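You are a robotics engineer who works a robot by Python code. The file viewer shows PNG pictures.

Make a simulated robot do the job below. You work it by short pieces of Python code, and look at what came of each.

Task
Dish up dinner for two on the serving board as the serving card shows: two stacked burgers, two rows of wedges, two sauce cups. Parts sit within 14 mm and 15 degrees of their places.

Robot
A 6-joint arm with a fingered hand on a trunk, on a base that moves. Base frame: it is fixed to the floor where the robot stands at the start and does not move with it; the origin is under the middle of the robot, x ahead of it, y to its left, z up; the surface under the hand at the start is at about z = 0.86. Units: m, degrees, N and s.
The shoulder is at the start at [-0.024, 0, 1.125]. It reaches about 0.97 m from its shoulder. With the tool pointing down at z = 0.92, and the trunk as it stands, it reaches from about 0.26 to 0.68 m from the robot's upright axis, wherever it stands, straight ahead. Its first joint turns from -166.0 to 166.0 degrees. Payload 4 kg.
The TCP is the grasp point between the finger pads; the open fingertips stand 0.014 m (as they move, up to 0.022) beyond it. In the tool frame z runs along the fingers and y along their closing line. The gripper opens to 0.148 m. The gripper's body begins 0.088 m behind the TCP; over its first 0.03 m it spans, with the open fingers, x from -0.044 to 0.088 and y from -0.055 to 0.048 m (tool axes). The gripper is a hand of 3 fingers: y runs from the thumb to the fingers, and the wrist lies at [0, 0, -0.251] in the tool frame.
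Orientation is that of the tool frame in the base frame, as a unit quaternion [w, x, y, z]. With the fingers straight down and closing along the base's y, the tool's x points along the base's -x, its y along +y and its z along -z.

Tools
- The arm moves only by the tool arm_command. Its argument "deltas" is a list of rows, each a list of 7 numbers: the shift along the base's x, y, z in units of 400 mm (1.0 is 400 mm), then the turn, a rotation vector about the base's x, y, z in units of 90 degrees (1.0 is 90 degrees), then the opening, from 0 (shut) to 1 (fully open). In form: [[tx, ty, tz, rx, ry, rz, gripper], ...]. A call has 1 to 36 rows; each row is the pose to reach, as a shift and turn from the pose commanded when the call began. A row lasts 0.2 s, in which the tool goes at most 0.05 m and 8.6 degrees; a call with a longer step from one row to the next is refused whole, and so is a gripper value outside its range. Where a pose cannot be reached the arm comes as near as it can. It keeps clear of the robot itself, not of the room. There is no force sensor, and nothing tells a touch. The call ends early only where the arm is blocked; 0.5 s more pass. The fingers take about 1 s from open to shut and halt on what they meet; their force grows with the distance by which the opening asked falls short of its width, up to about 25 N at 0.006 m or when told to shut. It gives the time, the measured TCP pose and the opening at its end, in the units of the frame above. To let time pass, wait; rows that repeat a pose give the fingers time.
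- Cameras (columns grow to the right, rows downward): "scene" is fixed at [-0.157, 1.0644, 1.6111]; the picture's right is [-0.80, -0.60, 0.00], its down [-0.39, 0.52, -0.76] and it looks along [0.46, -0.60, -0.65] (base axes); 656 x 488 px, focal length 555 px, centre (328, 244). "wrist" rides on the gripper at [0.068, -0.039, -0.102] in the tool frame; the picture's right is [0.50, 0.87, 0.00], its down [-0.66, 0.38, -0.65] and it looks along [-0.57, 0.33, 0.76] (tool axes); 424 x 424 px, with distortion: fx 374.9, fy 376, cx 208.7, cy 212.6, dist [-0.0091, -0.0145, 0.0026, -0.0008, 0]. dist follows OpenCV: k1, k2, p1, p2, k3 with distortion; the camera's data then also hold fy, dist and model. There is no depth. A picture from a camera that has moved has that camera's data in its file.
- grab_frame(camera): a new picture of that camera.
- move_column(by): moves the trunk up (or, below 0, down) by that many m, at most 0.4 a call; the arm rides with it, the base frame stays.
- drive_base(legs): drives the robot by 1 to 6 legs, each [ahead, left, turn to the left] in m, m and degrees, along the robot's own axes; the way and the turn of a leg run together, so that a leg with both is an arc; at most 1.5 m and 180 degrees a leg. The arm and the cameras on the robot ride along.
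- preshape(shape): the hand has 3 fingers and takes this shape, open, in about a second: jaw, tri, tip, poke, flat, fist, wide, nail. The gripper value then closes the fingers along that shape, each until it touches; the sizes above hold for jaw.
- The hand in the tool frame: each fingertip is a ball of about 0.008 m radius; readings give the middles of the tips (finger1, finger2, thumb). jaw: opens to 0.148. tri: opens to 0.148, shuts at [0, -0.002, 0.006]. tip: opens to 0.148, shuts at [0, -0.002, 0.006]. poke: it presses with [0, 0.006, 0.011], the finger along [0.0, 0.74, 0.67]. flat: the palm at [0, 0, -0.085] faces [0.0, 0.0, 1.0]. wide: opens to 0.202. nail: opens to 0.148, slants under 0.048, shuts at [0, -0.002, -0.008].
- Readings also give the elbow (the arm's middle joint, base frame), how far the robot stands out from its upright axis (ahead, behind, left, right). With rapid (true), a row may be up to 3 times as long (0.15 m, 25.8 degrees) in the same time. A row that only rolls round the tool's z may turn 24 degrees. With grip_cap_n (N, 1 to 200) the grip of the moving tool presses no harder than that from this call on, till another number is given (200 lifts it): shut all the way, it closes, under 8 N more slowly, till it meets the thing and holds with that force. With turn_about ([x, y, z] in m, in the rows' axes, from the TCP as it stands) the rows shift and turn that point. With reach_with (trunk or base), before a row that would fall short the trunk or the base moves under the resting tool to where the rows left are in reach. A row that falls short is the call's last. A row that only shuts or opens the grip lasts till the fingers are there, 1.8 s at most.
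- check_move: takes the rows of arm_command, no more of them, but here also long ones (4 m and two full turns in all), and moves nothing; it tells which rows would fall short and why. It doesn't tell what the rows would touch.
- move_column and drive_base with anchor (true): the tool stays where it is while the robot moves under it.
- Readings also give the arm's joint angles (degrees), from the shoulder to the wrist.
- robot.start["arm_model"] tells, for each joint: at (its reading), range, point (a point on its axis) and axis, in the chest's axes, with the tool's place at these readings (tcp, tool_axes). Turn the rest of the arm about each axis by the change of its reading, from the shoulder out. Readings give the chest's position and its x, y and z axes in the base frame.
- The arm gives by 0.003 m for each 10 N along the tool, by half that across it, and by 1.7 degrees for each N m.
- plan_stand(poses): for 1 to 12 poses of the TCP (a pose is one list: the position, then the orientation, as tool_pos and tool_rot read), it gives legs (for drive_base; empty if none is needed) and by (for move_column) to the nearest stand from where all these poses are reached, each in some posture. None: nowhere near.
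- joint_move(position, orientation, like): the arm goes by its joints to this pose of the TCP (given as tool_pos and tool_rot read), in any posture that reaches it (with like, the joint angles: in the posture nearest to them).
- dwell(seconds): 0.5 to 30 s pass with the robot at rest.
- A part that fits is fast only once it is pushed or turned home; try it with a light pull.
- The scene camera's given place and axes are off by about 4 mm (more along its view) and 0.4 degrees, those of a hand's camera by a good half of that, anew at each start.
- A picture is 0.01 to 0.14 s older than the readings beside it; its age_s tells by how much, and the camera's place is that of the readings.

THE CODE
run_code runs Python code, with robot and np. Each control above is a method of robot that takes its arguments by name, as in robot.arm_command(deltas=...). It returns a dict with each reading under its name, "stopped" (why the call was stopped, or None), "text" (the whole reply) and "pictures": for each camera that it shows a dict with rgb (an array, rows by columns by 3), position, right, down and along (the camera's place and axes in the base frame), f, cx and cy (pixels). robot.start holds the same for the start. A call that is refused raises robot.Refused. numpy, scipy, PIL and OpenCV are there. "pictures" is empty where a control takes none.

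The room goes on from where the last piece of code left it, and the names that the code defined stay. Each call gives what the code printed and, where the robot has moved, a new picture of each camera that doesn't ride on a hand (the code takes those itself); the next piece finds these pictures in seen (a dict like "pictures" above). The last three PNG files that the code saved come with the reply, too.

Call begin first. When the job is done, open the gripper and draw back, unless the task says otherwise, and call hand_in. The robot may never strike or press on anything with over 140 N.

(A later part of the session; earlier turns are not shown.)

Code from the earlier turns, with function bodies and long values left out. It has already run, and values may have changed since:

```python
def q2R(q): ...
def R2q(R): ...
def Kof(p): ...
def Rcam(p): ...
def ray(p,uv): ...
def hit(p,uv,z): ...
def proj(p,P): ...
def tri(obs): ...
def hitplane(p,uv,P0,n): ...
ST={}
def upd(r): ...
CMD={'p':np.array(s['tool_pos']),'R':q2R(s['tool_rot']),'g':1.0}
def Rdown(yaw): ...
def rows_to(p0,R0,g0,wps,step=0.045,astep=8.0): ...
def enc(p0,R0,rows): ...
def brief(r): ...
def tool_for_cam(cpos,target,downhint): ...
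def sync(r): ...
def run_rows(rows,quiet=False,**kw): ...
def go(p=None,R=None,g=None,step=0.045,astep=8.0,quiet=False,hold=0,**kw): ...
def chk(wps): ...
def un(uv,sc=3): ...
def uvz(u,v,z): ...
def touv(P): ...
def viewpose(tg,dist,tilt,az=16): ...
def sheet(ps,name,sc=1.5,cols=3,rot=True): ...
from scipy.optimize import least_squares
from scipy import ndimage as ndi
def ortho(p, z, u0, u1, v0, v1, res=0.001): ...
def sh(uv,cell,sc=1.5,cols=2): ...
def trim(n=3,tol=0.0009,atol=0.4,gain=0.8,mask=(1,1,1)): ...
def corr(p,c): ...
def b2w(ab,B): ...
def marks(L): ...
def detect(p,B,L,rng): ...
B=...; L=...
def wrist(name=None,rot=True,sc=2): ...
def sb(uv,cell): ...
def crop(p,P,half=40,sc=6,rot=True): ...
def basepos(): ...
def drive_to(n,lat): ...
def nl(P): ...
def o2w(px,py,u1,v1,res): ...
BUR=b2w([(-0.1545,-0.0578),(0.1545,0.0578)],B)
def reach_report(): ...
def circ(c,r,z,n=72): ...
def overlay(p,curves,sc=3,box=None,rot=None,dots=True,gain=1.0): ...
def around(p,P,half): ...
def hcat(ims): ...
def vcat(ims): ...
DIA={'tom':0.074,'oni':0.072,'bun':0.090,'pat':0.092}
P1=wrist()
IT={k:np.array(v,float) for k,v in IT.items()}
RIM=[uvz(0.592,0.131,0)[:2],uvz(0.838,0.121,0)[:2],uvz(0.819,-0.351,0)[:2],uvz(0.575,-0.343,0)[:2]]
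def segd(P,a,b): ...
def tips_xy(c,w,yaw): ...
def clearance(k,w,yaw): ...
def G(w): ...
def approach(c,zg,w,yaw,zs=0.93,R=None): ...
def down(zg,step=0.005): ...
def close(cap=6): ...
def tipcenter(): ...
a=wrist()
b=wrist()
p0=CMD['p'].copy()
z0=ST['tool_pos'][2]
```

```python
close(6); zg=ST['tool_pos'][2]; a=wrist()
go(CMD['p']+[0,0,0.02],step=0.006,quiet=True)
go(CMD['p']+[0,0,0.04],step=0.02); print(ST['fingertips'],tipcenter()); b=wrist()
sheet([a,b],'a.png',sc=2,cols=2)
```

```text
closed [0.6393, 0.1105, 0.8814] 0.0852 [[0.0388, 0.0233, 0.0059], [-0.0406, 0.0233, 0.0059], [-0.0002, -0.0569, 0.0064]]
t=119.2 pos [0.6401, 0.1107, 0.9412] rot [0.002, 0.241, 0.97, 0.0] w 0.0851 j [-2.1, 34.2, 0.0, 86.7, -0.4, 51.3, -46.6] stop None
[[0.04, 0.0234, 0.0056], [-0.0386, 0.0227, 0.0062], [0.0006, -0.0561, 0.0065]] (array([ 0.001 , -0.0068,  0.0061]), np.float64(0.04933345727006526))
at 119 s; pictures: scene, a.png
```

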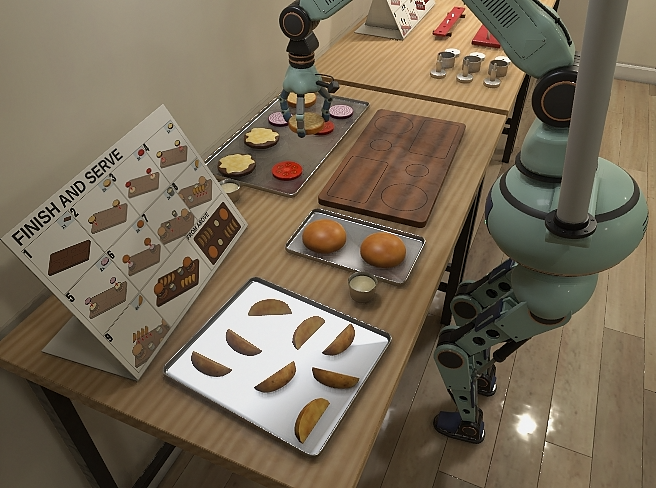

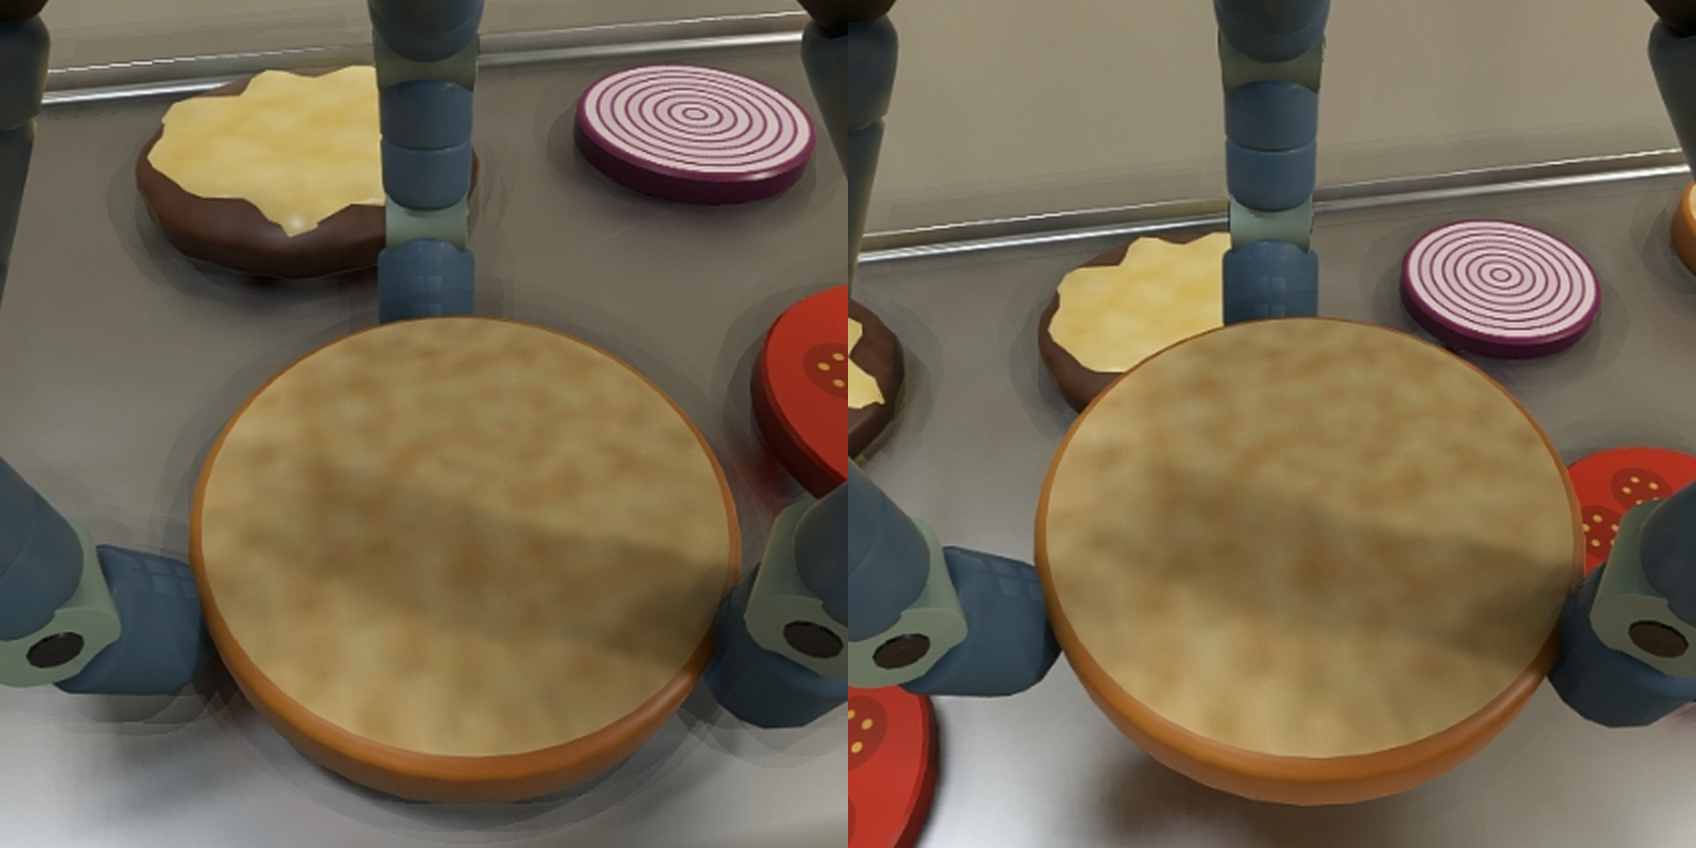

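```python
def fit_circle(p,c,r,z,score,rng=0.006,fixr=False,iters=2,sign=1):
    g=ndi.gaussian_filter(score(p['rgb'].astype(float)),0.8); H,W=g.shape; c=np.array(c[:2],float)
    for it in range(iters):
        ts=np.arange(-rng,rng,0.0002); pts=[];wt=[]
        for a in np.linspace(0,2*np.pi,90,endpoint=False):
            X=np.c_[c[0]+(r+ts)*np.cos(a),c[1]+(r+ts)*np.sin(a),np.full(len(ts),z)]
            uv=proj(p,X)
            if uv.min()<1 or uv[:,0].max()>W-2 or uv[:,1].max()>H-2: continue
            v=ndi.map_coordinates(g,uv[:,::-1].T,order=1); d=sign*(v[:-6]-v[6:]); k=np.argmax(d)
            if 0<k<len(d)-1: pts.append(X[k+3,:2]); wt.append(d[k])
        pts=np.array(pts); wt=np.array(wt); pts=pts[wt>0.3*np.median(wt)]
        f=least_squares(lambda x:(np.linalg.norm(pts-x[:2],axis=1)-(r if fixr else x[2]))*1000,[c[0],c[1],r],loss='cauchy',f_scale=0.4,x_scale=0.001)
        c=f.x[:2]; r=r if fixr else f.x[2]; rng=0.003
    return c,r,float(np.mean(np.abs(f.fun)<0.7))
sc_bun=lambda a:a[...,1]+a[...,0]*0.3
def pose(): return np.array(ST['tool_pos']),q2R(ST['tool_rot'])
def held(score,r,dz,name=None):
    # dz: top face's height relative to the TCP
    p=wrist(); tp,R=pose(); c0=tp+R.apply(tipcenter()[0])
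    c,rr,q=fit_circle(p,c0,r,tp[2]+dz,score)
    off=R.inv().apply(np.r_[c,tp[2]+dz]-tp)
    print('held: tips',tipcenter(),'image',off,rr,q)
    if name: overlay(p,[circ(c,rr,tp[2]+dz)],sc=2).save(name)
    return off
print(fit_circle(P1,IT['bun1'],0.042,0.881,sc_bun))
off=held(sc_bun,0.042,0.0,'a.png')
def over(tg,off,z,yaw,**kw):
    R=Rdown(yaw); o=R.apply(off); return go([tg[0]-o[0],tg[1]-o[1],z],R,quiet=True,**kw)
print(chk([((0.316,0.157,0.95),Rdown(0)),((0.316,0.157,0.895),Rdown(0))]))
over(BUR[0],off,0.95,0,step=0.03,hold=1); print(trim())
over(BUR[0],off,0.905,0,step=0.012,hold=1); print(trim()); print(ST['joint angles'])
p=wrist(); tp,R=pose()
overlay(p,[circ(BUR[0],0.051,B[3]),circ(BUR[0],0.042,tp[2])],sc=2).save('b.png')
```

```text
(array([0.6419, 0.1116]), np.float64(0.04312524362015286), 0.9875)
held: tips (array([ 0.001 , -0.0068,  0.0061]), np.float64(0.04933345727006526)) image [-0.0006 -0.0055 -0.    ] 0.043103224057064606 0.9069767441860465
every row is in reach
[ 0.0001 -0.0007  0.0004]
[-0.0004 -0.0001 -0.0006]
[-28.9, 11.7, 0.0, 142.3, -10.7, 19.7, -38.0]
at 126 s; pictures: scene, a.png, b.png
```

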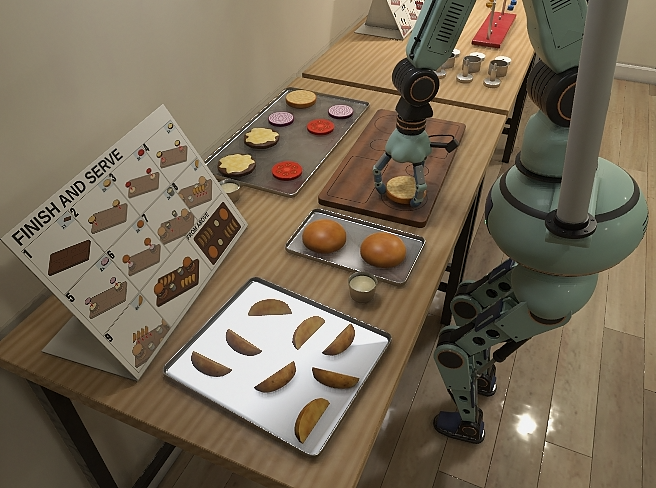

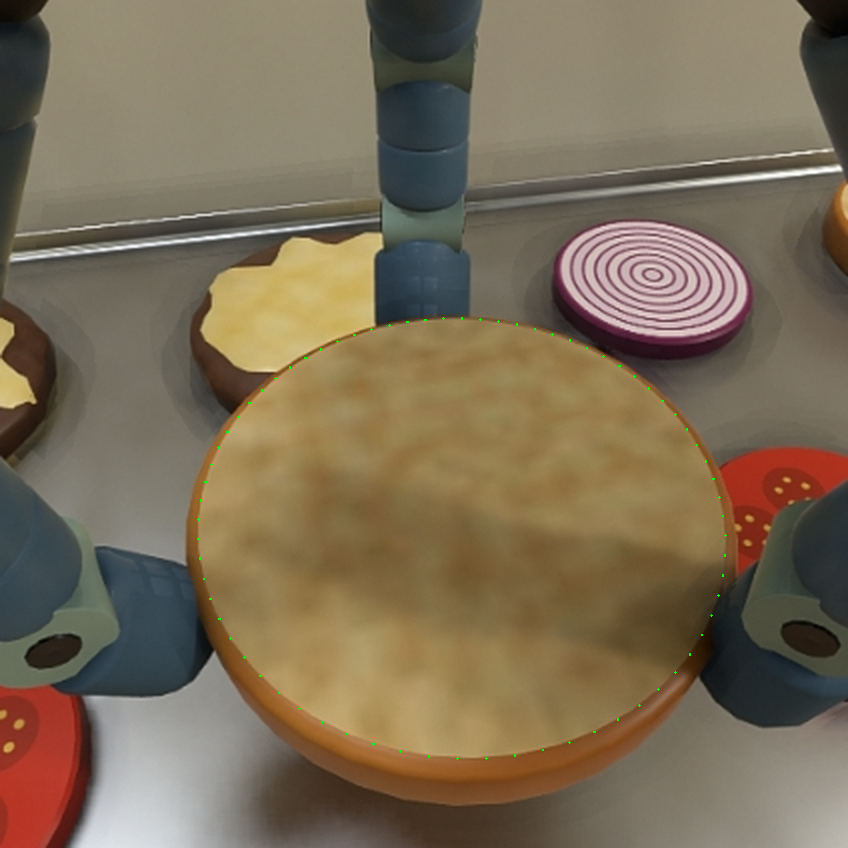

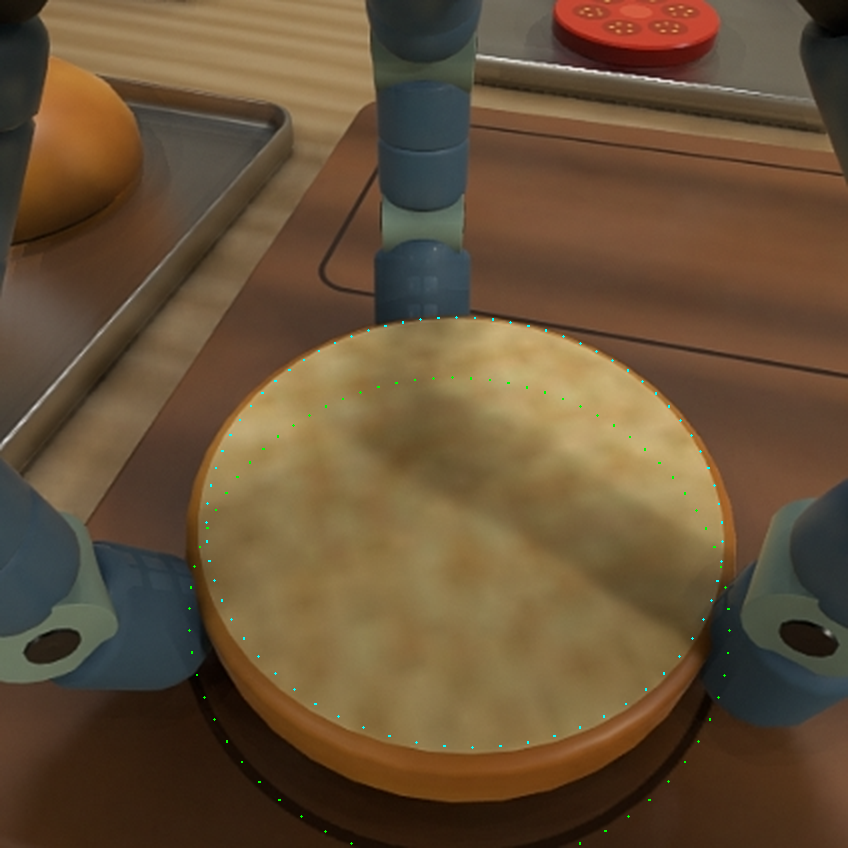

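```python
def setdown(zexp,maxover=0.004,thr=0.0014,verbose=True):
    p=CMD['p'].copy()
    go([p[0],p[1],zexp+0.003],step=0.003,quiet=True,hold=1)
    lag0=ST['tool_pos'][2]-CMD['p'][2]; log=[(round(CMD['p'][2],4),ST['tool_pos'][2])]; lags=[lag0]
    z=zexp+0.003
    while z>zexp-maxover:
        z-=0.001; go([p[0],p[1],z],quiet=True,hold=1); lag=ST['tool_pos'][2]-z
        log.append((round(z,4),ST['tool_pos'][2])); lags.append(lag)
        if lag-min(lags)>thr and z<zexp+0.0015: break
    if verbose: print('setdown',[(float(a),b) for a,b in log])
def release(w,rise=0.04):
    w0=ST['grip_width']
    go(g=G(w0+0.004),quiet=True,hold=1)
    go(g=G(w),quiet=True,hold=1)
    print('released',ST['tool_pos'],ST['grip_width'])
    go(CMD['p']+[0,0,0.018],step=0.006,quiet=True)
    go(CMD['p']+[0,0,rise],step=0.025,quiet=True,hold=1)
go(CMD['p']+[0.001,0.001,0],quiet=True)
setdown(0.8962)
release(0.108,0.06)
p=wrist()
print(fit_circle(p,BUR[0],0.043,0.896,sc_bun),BUR[0])
print(fit_circle(p,BUR[0],0.0505,B[3],lambda a:a[...,0],rng=0.004,fixr=True))
overlay(p,[circ(BUR[0],0.051,B[3]),circ(BUR[0],0.043,0.896),b2w(marks(L)[0],B)],sc=2).save('b.png')
```

```text
setdown [(0.8992, 0.8988), (0.8982, 0.8989), (0.8972, 0.8966), (0.8962, 0.8957), (0.8952, 0.8956), (0.8942, 0.8953)]
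released [0.3162, 0.1638, 0.8942] 0.1083
(array([0.3161, 0.1573]), np.float64(0.044442716006119334), 0.8571428571428571) [0.316  0.1574 0.8778]
(array([0.3167, 0.1587]), 0.0505, 0.6216216216216216)
at 134 s; pictures: scene, b.png
```

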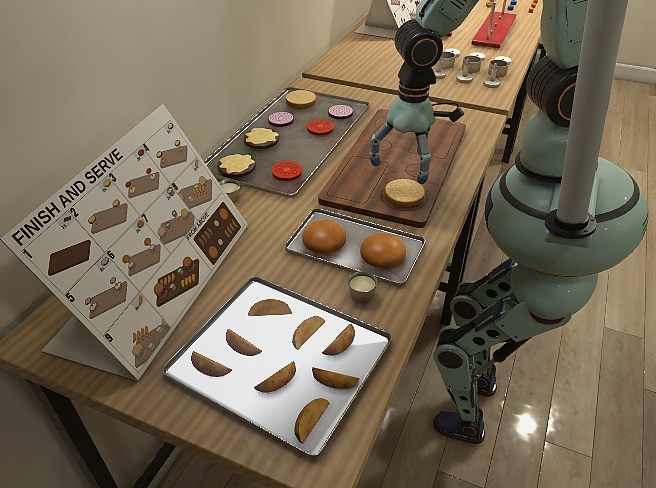

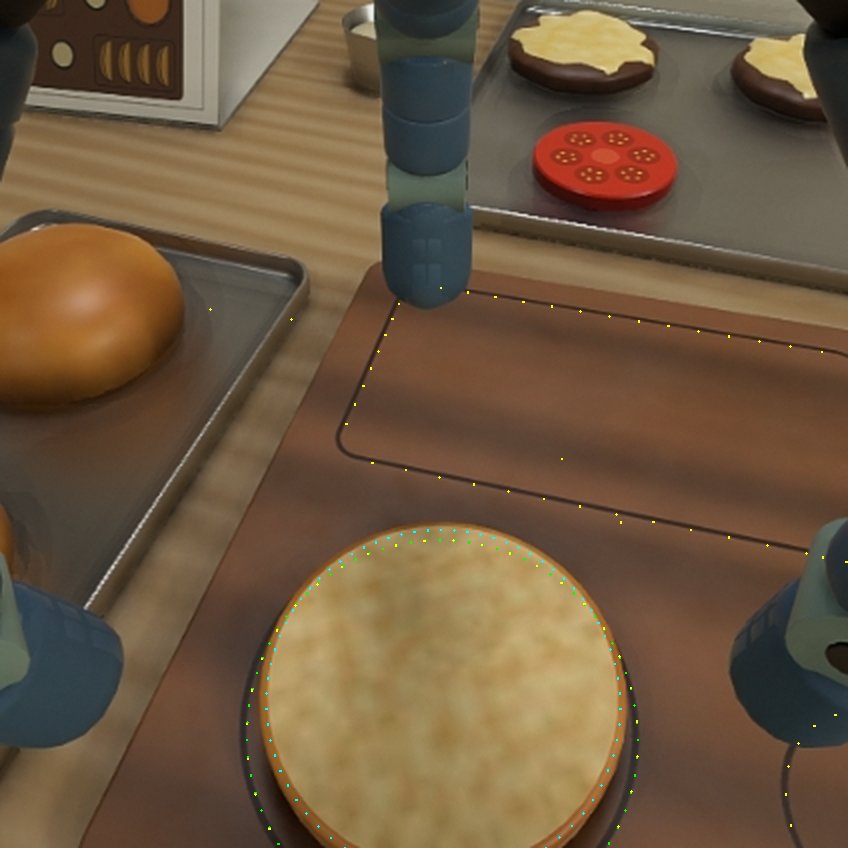

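```python
del IT['bun1']
go([0.45,0.08,0.99],Rdown(-20))
r=drive_to(0.10,-0.10)
reach_report()
print([(y,int(clearance('bun2',0.102,y)*1000)) for y in range(-80,-20,5)])
go([0.76,-0.07,0.96],Rdown(-55),g=G(0.104)); print(trim())
p=wrist(); c,rr,q=fit_circle(p,IT['bun2'],0.043,0.8815,sc_bun); print(c,rr,q)
overlay(p,[circ(c,rr,0.8815),tips:=np.c_[tips_xy(c,0.102,-55),[0.87]*3]],sc=2).save('a.png')
```

```text
t=134.9 pos [0.4476, 0.078, 0.9924] rot [-0.003, 0.176, 0.984, -0.001] w 0.1084 j [-4.8, 6.1, 0.0, 125.5, -0.8, 41.1, -51.2] stop None
t=136.3 pos [0.4581, 0.0375, 0.9924] rot [0.0, 0.174, 0.985, -0.001] w 0.1084 j [-5.0, 6.1, 0.0, 125.5, -1.2, 41.0, -50.8] stop None
base (np.float64(0.1008), np.float64(-0.0928), 13.0) [-0.275, 0.042] [0.0683, -0.0867, 1.1289]
tom1 [0.6068 0.2237] 0.568 every row is in reach
tom2 [0.6715 0.0051] 0.557 every row is in reach
oni1 [ 0.6789 -0.0983] 0.561 every row is in reach
oni2 [0.788  0.0344] 0.677 every row is in reach
bun2 [ 0.8067 -0.0826] 0.688 every row is in reach
pat1 [0.7174 0.2804] 0.692 every row is in reach
pat2 [0.7551 0.1487] 0.672 every row is in reach
A [0.316  0.1574] 0.299 every row is in reach
B [ 0.5093 -0.11  ] 0.392 every row is in reach
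[(-80, -7), (-75, -4), (-70, -1), (-65, 1), (-60, 5), (-55, 8), (-50, 5), (-45, 3), (-40, 0), (-35, 0), (-30, -2), (-25, -3)]
t=138.5 pos [0.7603, -0.0697, 0.9612] rot [-0.002, 0.461, 0.887, -0.001] w 0.1029 j [12.7, 47.9, 0.0, 56.4, 1.8, 68.5, -35.1] stop None
[ 0.      0.0006 -0.0013]
[ 0.8103 -0.0831] 0.042761622112556144 0.922077922077922
at 140 s; pictures: scene, a.png
```

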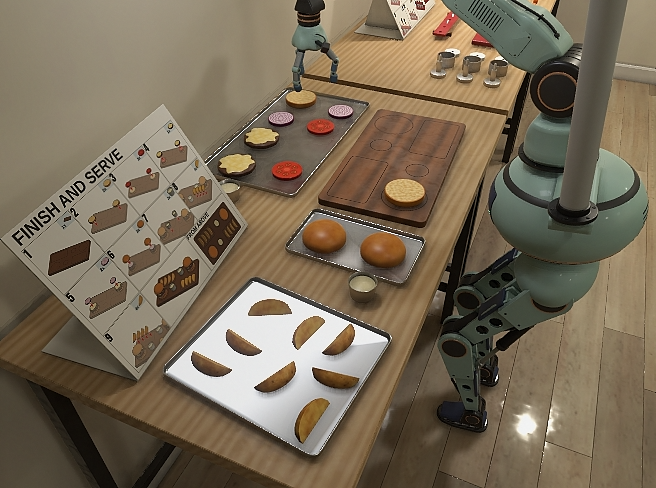

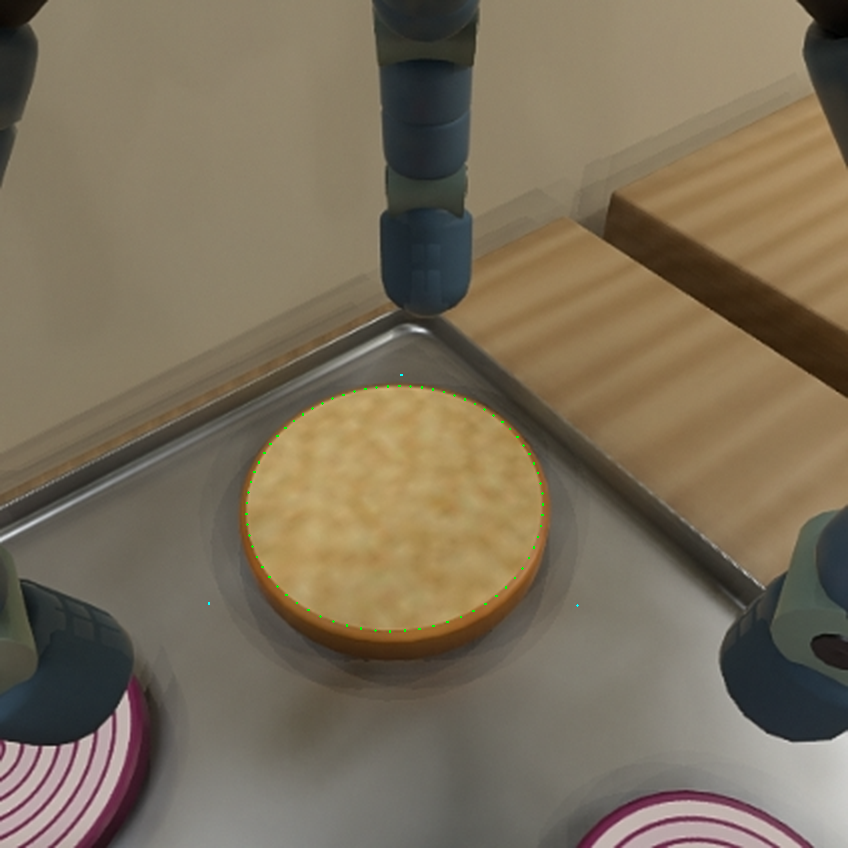

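```python
IT['bun2']=np.array([0.809,-0.0828])
print(chk([((*IT['bun2'],0.93),Rdown(-55)),((*IT['bun2'],0.881),Rdown(-55))]))
approach(IT['bun2'],0.8815,0.103,-55); print(ST['joint angles'],ST['trunk travel left (down, up)'])
down(0.8818); print(trim()); a=wrist()
sheet([a],'a.png',sc=2,cols=1)
```

```text
every row is in reach
over [ 0.8089 -0.0836  0.9038] 0.1035
[13.8, 64.9, 0.0, 31.8, 1.9, 76.1, -36.0] [-0.275, 0.042]
down [ 0.0001 -0.0024 -0.0007] [0.8091, -0.0852, 0.8811] 0.1035 [[0.0522, 0.0301, 0.0061], [-0.0519, 0.0304, 0.0067], [0.0006, -0.0601, 0.0069]]
[-0.0009  0.      0.    ]
at 148 s; pictures: scene, a.png
```

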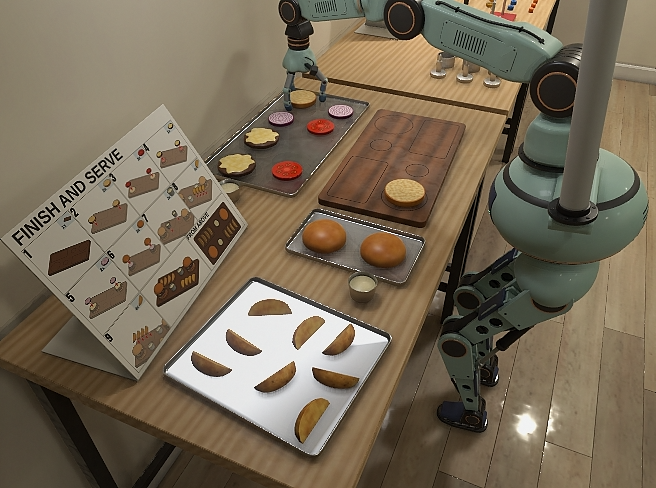

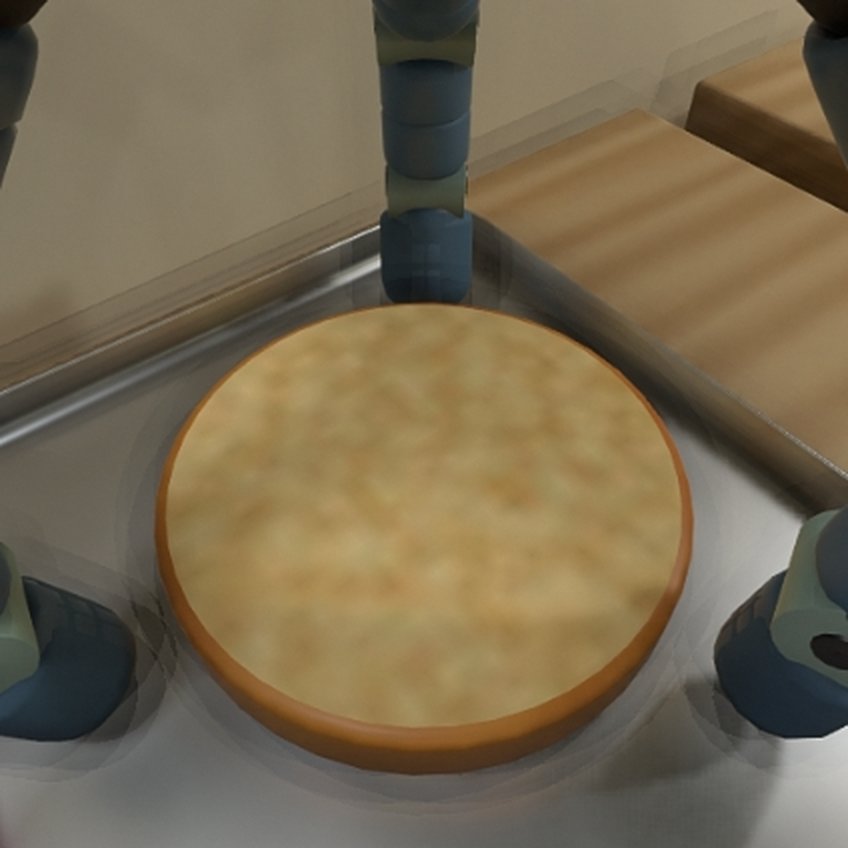

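```python
def lift(z=0.95):
    go(CMD['p']+[0,0,0.018],step=0.006,quiet=True)
    p=CMD['p'].copy(); p[2]=z; go(p,step=0.02,quiet=True,hold=1); print('lifted',ST['tool_pos'],ST['grip_width'])
close(6); zg=ST['tool_pos'][2]
lift(0.945)
off=held(sc_bun,0.043,0.8815-zg,'a.png')
assert 0.075<ST['grip_width']<0.095
over(BUR[1],off,0.945,-30,step=0.03,hold=1); print(trim())
over(BUR[1],off,0.905,-30,step=0.012,hold=1); print(trim()); print(ST['joint angles'])
p=wrist(); tp,R=pose()
overlay(p,[circ(BUR[1],0.051,B[3]),circ(BUR[1],0.043,tp[2])],sc=2).save('b.png')
```

```text
closed [0.808, -0.0828, 0.8818] 0.0848 [[0.04, 0.0228, 0.0061], [-0.0405, 0.0233, 0.0056], [0.0, -0.0547, 0.0055]]
lifted [0.8082, -0.0818, 0.9477] 0.085
held: tips (array([ 0.0001, -0.0051,  0.0057]), np.float64(0.049564657661864076)) image [-0.0004 -0.006   0.0003] 0.04234921044253481 0.9545454545454546
[-0.0005  0.0014 -0.0006]
[ 0.0005  0.0002 -0.0002]
[16.9, 21.0, 0.0, 121.6, 4.0, 30.2, -67.1]
at 159 s; pictures: scene, a.png, b.png
```

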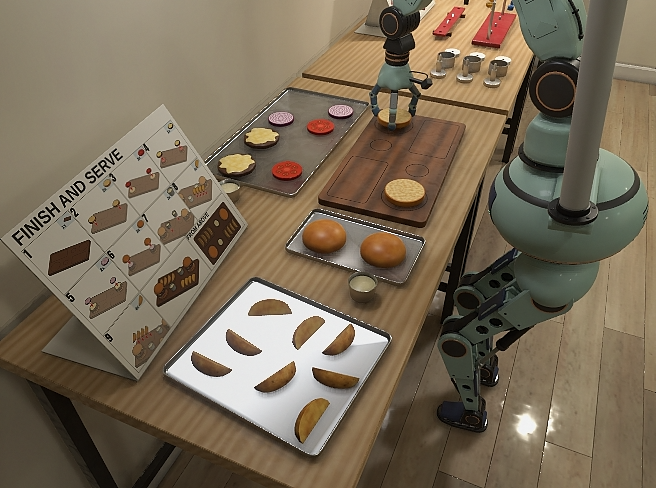

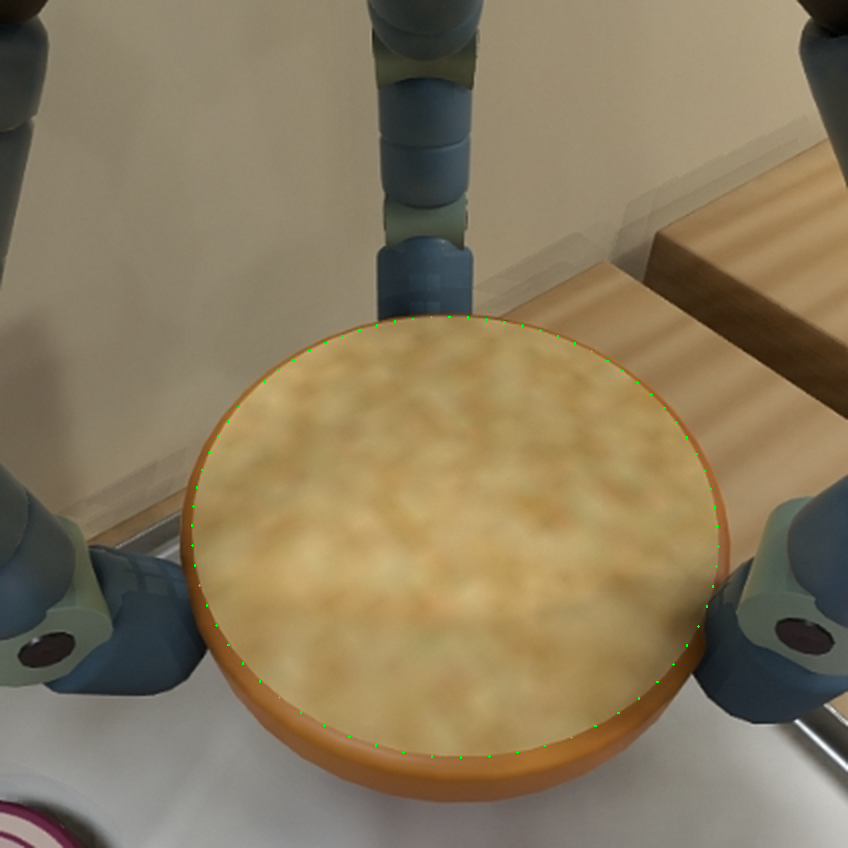

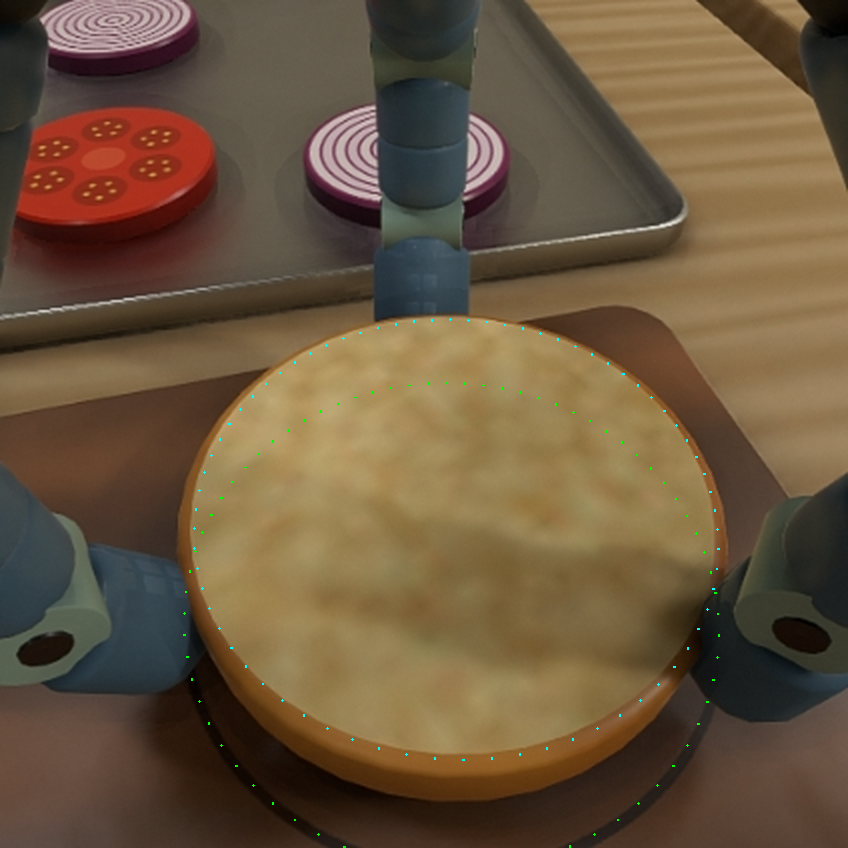

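```python
setdown(zg+0.0143)
release(0.108,0.06)
p=wrist()
print(fit_circle(p,BUR[1],0.043,0.896,sc_bun),BUR[1])
overlay(p,[circ(BUR[1],0.051,B[3]),circ(BUR[1],0.043,0.896)],sc=2).save('a.png')
del IT['bun2']
sc_tom=lambda a:a[...,0]-a[...,1]
print([(y,int(clearance('tom2',0.088,y)*1000)) for y in range(-60,20,5)])
go([0.645,0.0,0.95],Rdown(-20),g=G(0.088),quiet=True,hold=1); print(trim())
p=wrist(); c,rr,q=fit_circle(p,IT['tom2'],0.037,0.869,sc_tom); print(c,rr,q,IT['tom2'])
overlay(p,[circ(IT['tom2'],0.037,0.871),np.r_[IT['tom2'],0.871]],sc=2).save('b.png')
```

```text
setdown [(0.8991, 0.9006), (0.8981, 0.8995), (0.8971, 0.8981), (0.8961, 0.8977), (0.8951, 0.8974), (0.8941, 0.8974)]
released [0.5137, -0.1045, 0.8969] 0.1078
(array([ 0.5091, -0.1085]), np.float64(0.04365804196216244), 0.8028169014084507) [ 0.5093 -0.11    0.8778]
[(-60, 7), (-55, 9), (-50, 11), (-45, 13), (-40, 16), (-35, 18), (-30, 21), (-25, 17), (-20, 14), (-15, 11), (-10, 8), (-5, 6), (0, 5), (5, 5), (10, 6), (15, 7)]
[-0.0001  0.0013 -0.0009]
[0.6728 0.0049] 0.037460013321195834 1.0 [0.6715 0.0051]
at 169 s; pictures: scene, a.png, b.png
```

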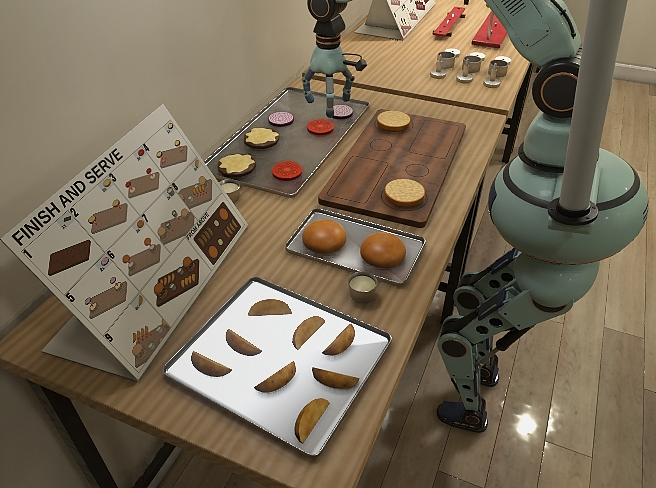

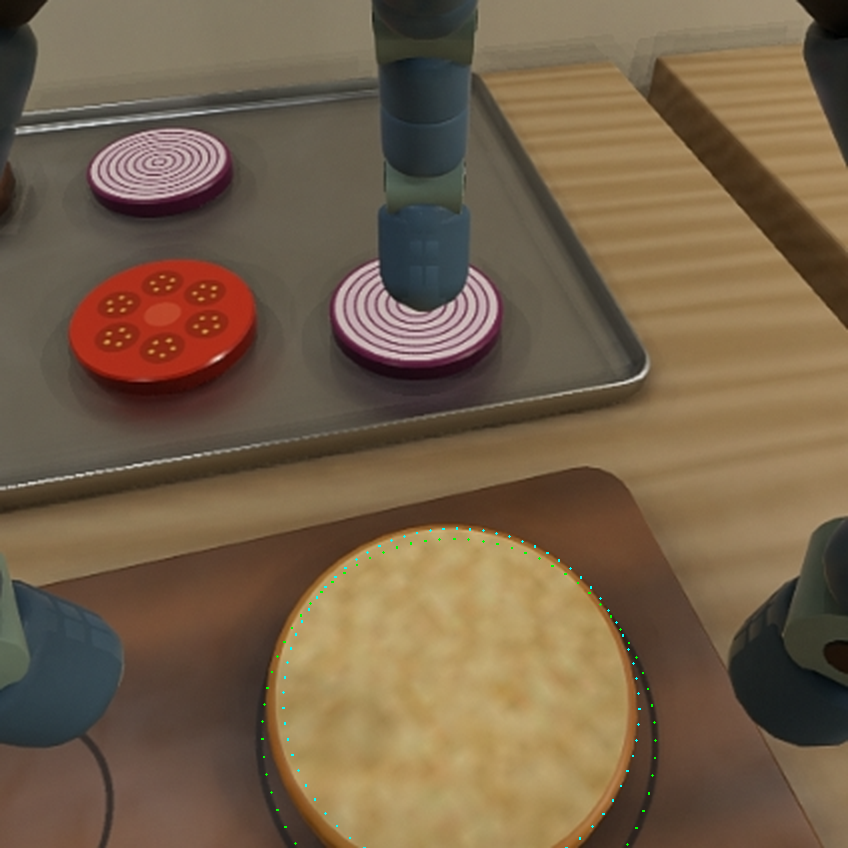

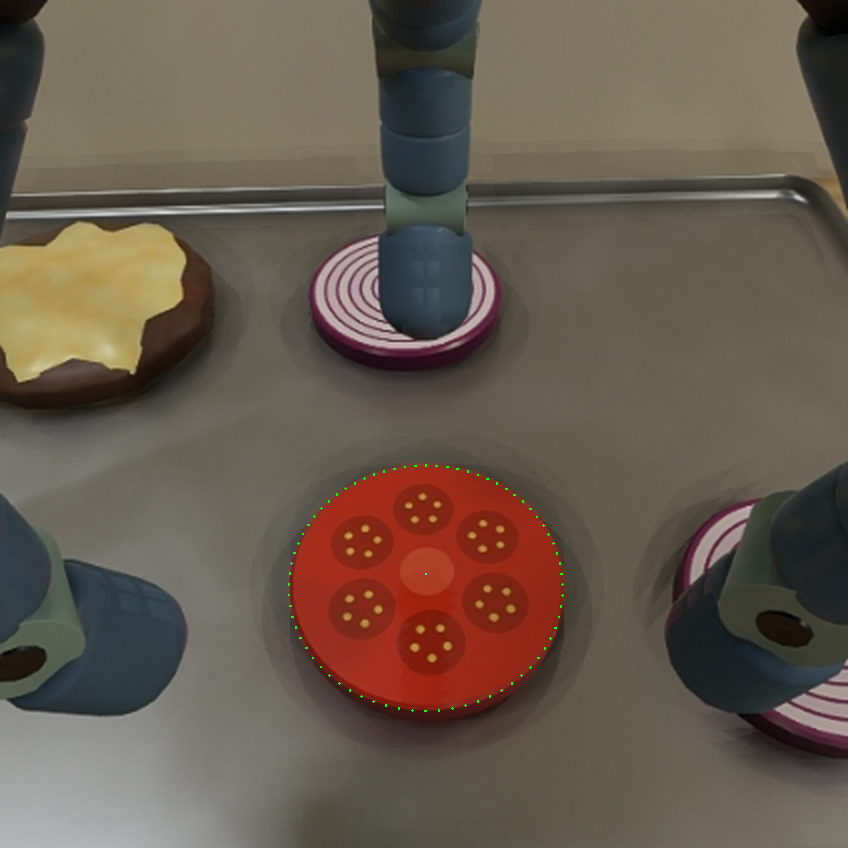

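```python
def touch_floor(zexp=0.8787):
    down(zexp+0.004); trim(mask=(1,1,0))
    setdown(zexp,thr=0.0012)
    lag=ST['tool_pos'][2]-CMD['p'][2]
    go(CMD['p']+[0,0,0.001],quiet=True,hold=1); print('floor',ST['tool_pos'],CMD['p'],ST['tool_rot'],ST['grip_width'])
approach(IT['tom2']+[0.0005,0],0.879,0.088,-28)
touch_floor()
a=wrist()
close(5); zg=ST['tool_pos'][2]; b=wrist()
go(CMD['p']+[0,0,0.016],step=0.004,hold=1); print(ST['fingertips']); c=wrist()
sheet([a,b,c],'a.png',sc=1.4)
```

```text
over [0.6714 0.0064 0.9   ] 0.0877
down [-0.0031  0.0016  0.0003] [0.6689, 0.0067, 0.883] 0.0877 [[0.0448, 0.0257, 0.0062], [-0.044, 0.0257, 0.0059], [0.0001, -0.0514, 0.0071]]
setdown [(0.8817, 0.8822), (0.8807, 0.8805), (0.8797, 0.8787), (0.8787, 0.8784), (0.8777, 0.8783)]
floor [0.6719, 0.0062, 0.8785] [0.672  0.0051 0.8787] [0.001, 0.24, 0.971, 0.0] 0.0883
closed [0.6723, 0.0061, 0.8783] 0.065 [[0.0378, 0.0219, 0.0066], [-0.038, 0.0218, 0.0062], [0.0003, -0.0388, 0.0053]]
t=183.5 pos [0.6735, 0.0061, 0.8942] rot [-0.001, 0.241, 0.97, -0.001] w 0.0649 j [4.8, 40.1, 0.0, 84.7, 0.7, 47.8, -54.1] stop None
[[0.0378, 0.0219, 0.0066], [-0.038, 0.0218, 0.0062], [0.0003, -0.0388, 0.0053]]
at 184 s; pictures: scene, a.png
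```

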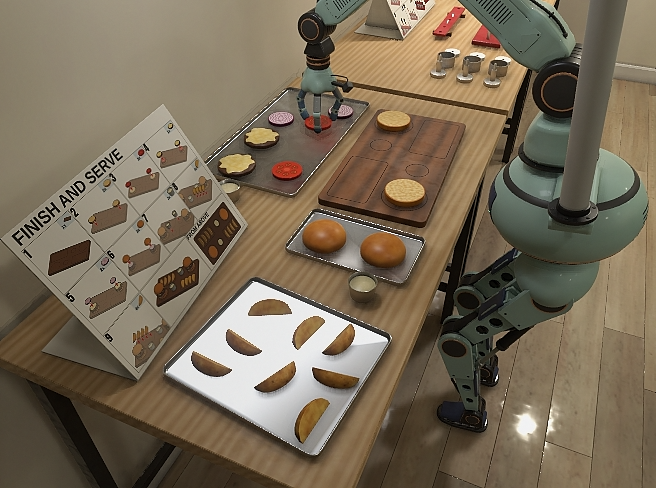

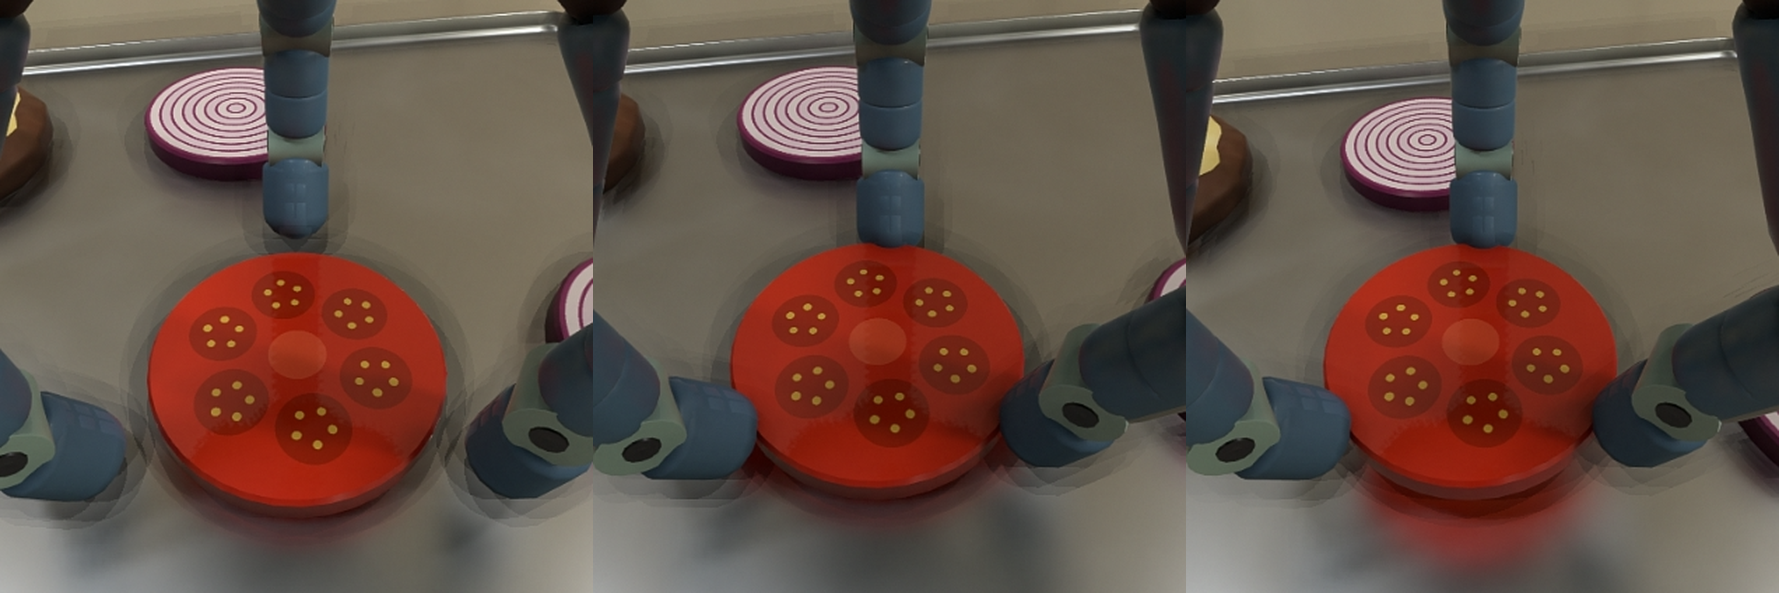

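```python
go([CMD['p'][0],CMD['p'][1],0.94],step=0.012,quiet=True,hold=1)
off=held(sc_tom,0.037,0.8695-zg)
STK=[np.array([0.3162,0.1578]),np.array([0.5093,-0.1092])]
over(STK[1],off,0.94,-28,step=0.025,hold=1); print(trim(),ST['grip_width'])
off=held(sc_tom,0.037,0.8695-zg)
assert ST['grip_width']>0.06
over(STK[1],off,0.918,-28,step=0.008,hold=1); print(trim())
a=wrist()
setdown(zg+0.0325)
b=wrist()
release(0.09,0.05)
p=wrist(); print(fit_circle(p,STK[1],0.037,0.902,sc_tom),STK[1])
sheet([a,b,p],'a.png',sc=1.4)
```

```text
held: tips (array([-0.0001,  0.0034,  0.006 ]), np.float64(0.04216733255698091)) image [-0.003   0.0051  0.0088] 0.037959699534706244 0.8395061728395061
[-0.      0.0004 -0.0003] 0.0643
held: tips (array([-0.0001,  0.0034,  0.006 ]), np.float64(0.04216733255698091)) image [-0.0004  0.0039  0.0088] 0.03779157226531804 0.8607594936708861
[ 0.0008  0.001  -0.0004]
setdown [(0.9138, 0.9139), (0.9128, 0.9143), (0.9118, 0.9127), (0.9108, 0.9125)]
released [0.5073, -0.1117, 0.9106] 0.0907
(array([ 0.511, -0.107]), np.float64(0.03731306521851823), 1.0) [ 0.5093 -0.1092]
at 197 s; pictures: scene, a.png
```

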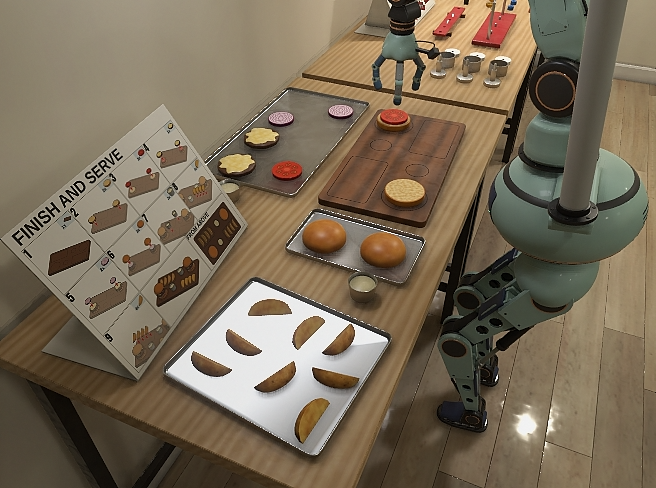

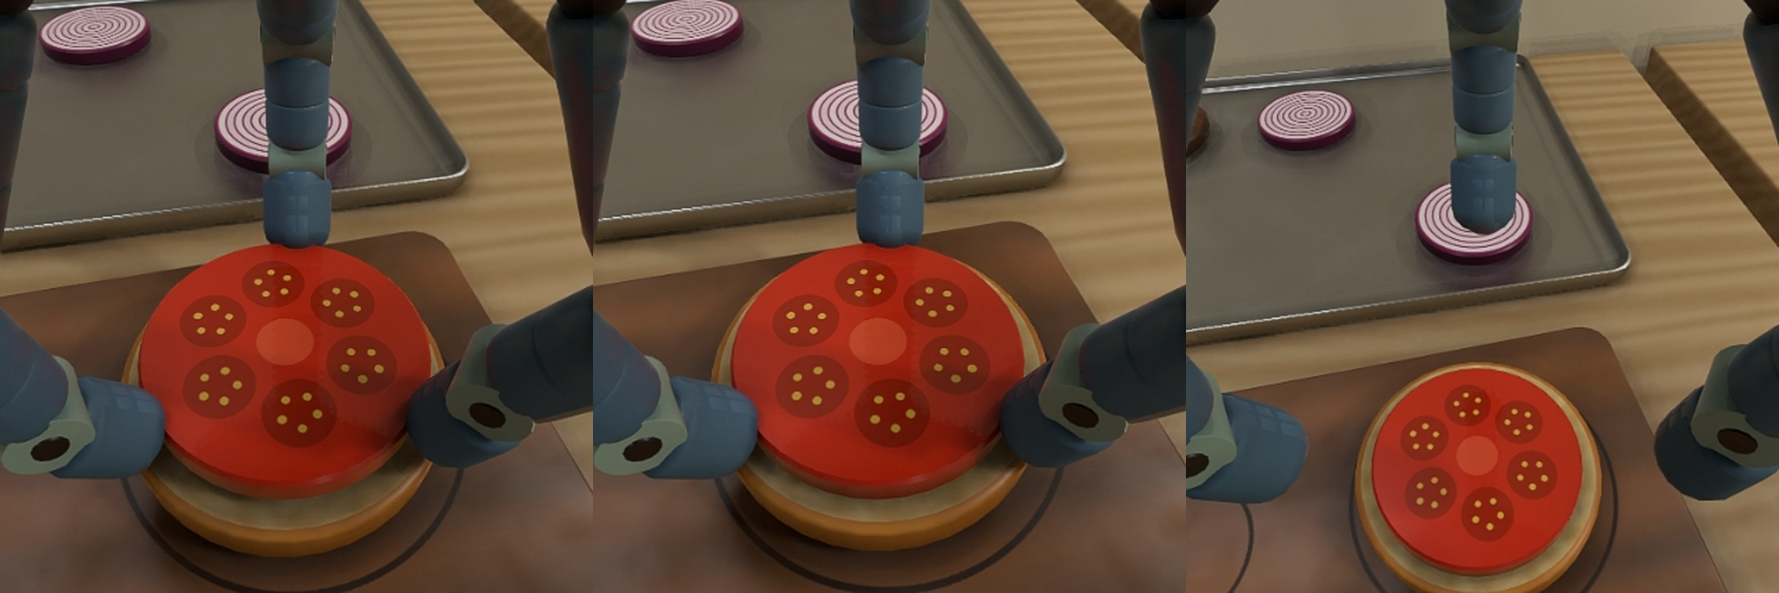

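```python
del IT['tom2']
print([(y,int(clearance('tom1',0.088,y)*1000)) for y in range(-60,20,5)])
go([0.58,0.215,0.95],Rdown(-20),g=G(0.088),quiet=True,hold=1); print(trim())
p=wrist(); c,rr,q=fit_circle(p,IT['tom1'],0.037,0.870,sc_tom); print(c,rr,q,IT['tom1'])
assert np.linalg.norm(c-IT['tom1'])<0.004
approach((c+IT['tom1'])/2,0.879,0.088,-20)
touch_floor()
a=wrist()
close(5); zg=ST['tool_pos'][2]; b=wrist()
go(CMD['p']+[0,0,0.016],step=0.004,hold=1); print(ST['fingertips']); c=wrist()
sheet([a,b,c],'a.png',sc=1.4)
```

```text
[(-60, -4), (-55, -3), (-50, -1), (-45, 0), (-40, 3), (-35, 6), (-30, 9), (-25, 12), (-20, 16), (-15, 17), (-10, 13), (-5, 10), (0, 7), (5, 4), (10, 1), (15, 0)]
[-0.0006  0.0002 -0.0004]
[0.6063 0.2234] 0.037139077413419146 0.9325842696629213 [0.6068 0.2237]
over [0.6056 0.2229 0.9011] 0.0886
down [-0.0004 -0.0007  0.0004] [0.6061, 0.2228, 0.8831] 0.0886 [[0.0455, 0.0256, 0.0057], [-0.0452, 0.0273, 0.0062], [0.0, -0.052, 0.0057]]
setdown [(0.8817, 0.8815), (0.8807, 0.881), (0.8797, 0.8793), (0.8787, 0.8787), (0.8777, 0.8786)]
floor [0.607, 0.2225, 0.8801] [0.6065 0.2235 0.8787] [0.0, 0.173, 0.985, 0.001] 0.0892
closed [0.6071, 0.2227, 0.88] 0.066 [[0.0372, 0.0219, 0.006], [-0.0372, 0.0216, 0.0062], [0.0006, -0.0396, 0.0062]]
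t=211.8 pos [0.6069, 0.2235, 0.895] rot [0.001, 0.173, 0.985, 0.0] w 0.0657 j [-17.8, 41.6, 0.0, 81.8, -3.2, 49.4, -37.1] stop None
[[0.0372, 0.0219, 0.006], [-0.0372, 0.0216, 0.0062], [0.0006, -0.0396, 0.0062]]
at 212 s; pictures: scene, a.png
```

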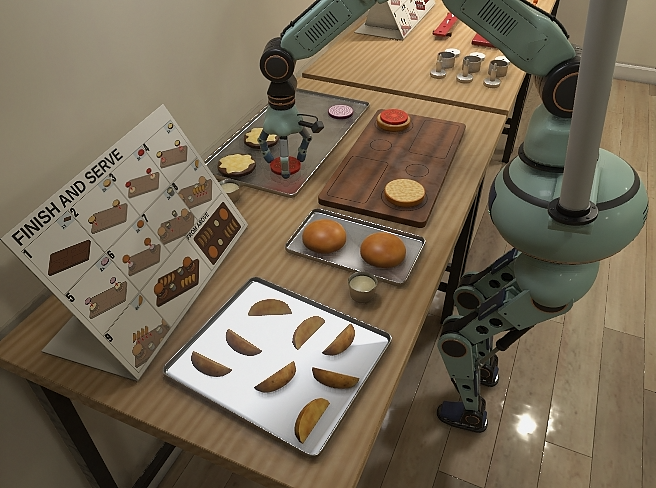

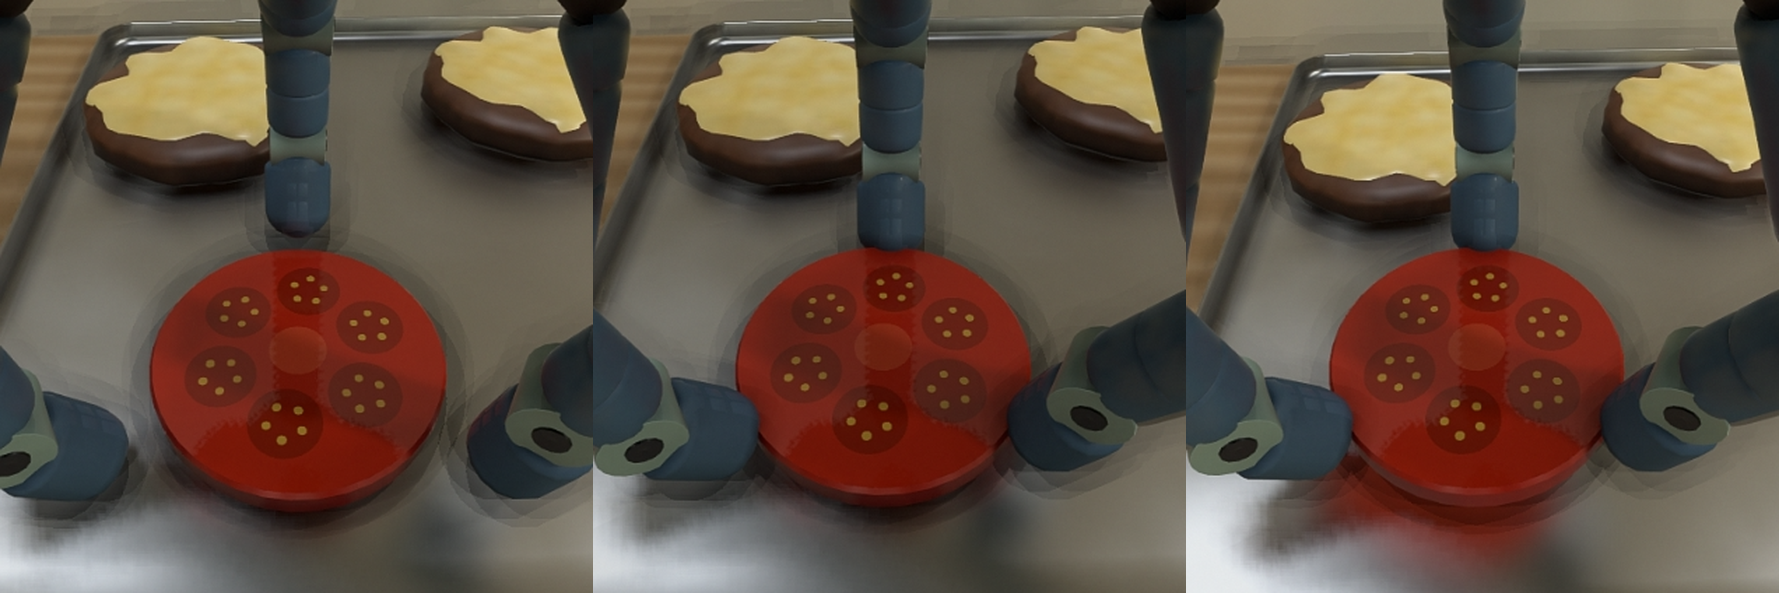

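```python
go([CMD['p'][0],CMD['p'][1],0.94],step=0.012,quiet=True,hold=1)
off=held(sc_tom,0.037,-0.008)
over(STK[0],off,0.94,0,step=0.025,hold=1); print(trim(),ST['grip_width'])
off=held(sc_tom,0.037,-0.008)
assert ST['grip_width']>0.06
over(STK[0],off,0.919,0,step=0.008,hold=1); print(trim())
a=wrist()
setdown(0.9122)
b=wrist()
release(0.09,0.05)
p=wrist(); print(fit_circle(p,STK[0],0.037,0.9035,sc_tom),STK[0])
del IT['tom1']
sheet([a,b,p],'a.png',sc=1.4)
```

```text
held: tips (array([0.0011, 0.0017, 0.006 ]), np.float64(0.04132613228326322)) image [0.0004 0.0015 0.008 ] 0.03791313667057722 0.6951219512195121
[-0.0011  0.0007 -0.0001] 0.0658
held: tips (array([0.0003, 0.0017, 0.0062]), np.float64(0.041255916300540776)) image [0.0007 0.0021 0.008 ] 0.03749925767045997 0.7777777777777778
[-0.0004  0.0006 -0.0001]
setdown [(0.9152, 0.9143), (0.9142, 0.9138), (0.9132, 0.9129), (0.9122, 0.9127), (0.9112, 0.9124)]
released [0.3182, 0.1542, 0.9108] 0.0908
(array([0.3163, 0.1561]), np.float64(0.03715463199044852), 0.9444444444444444) [0.3162 0.1578]
at 226 s; pictures: scene, a.png
```

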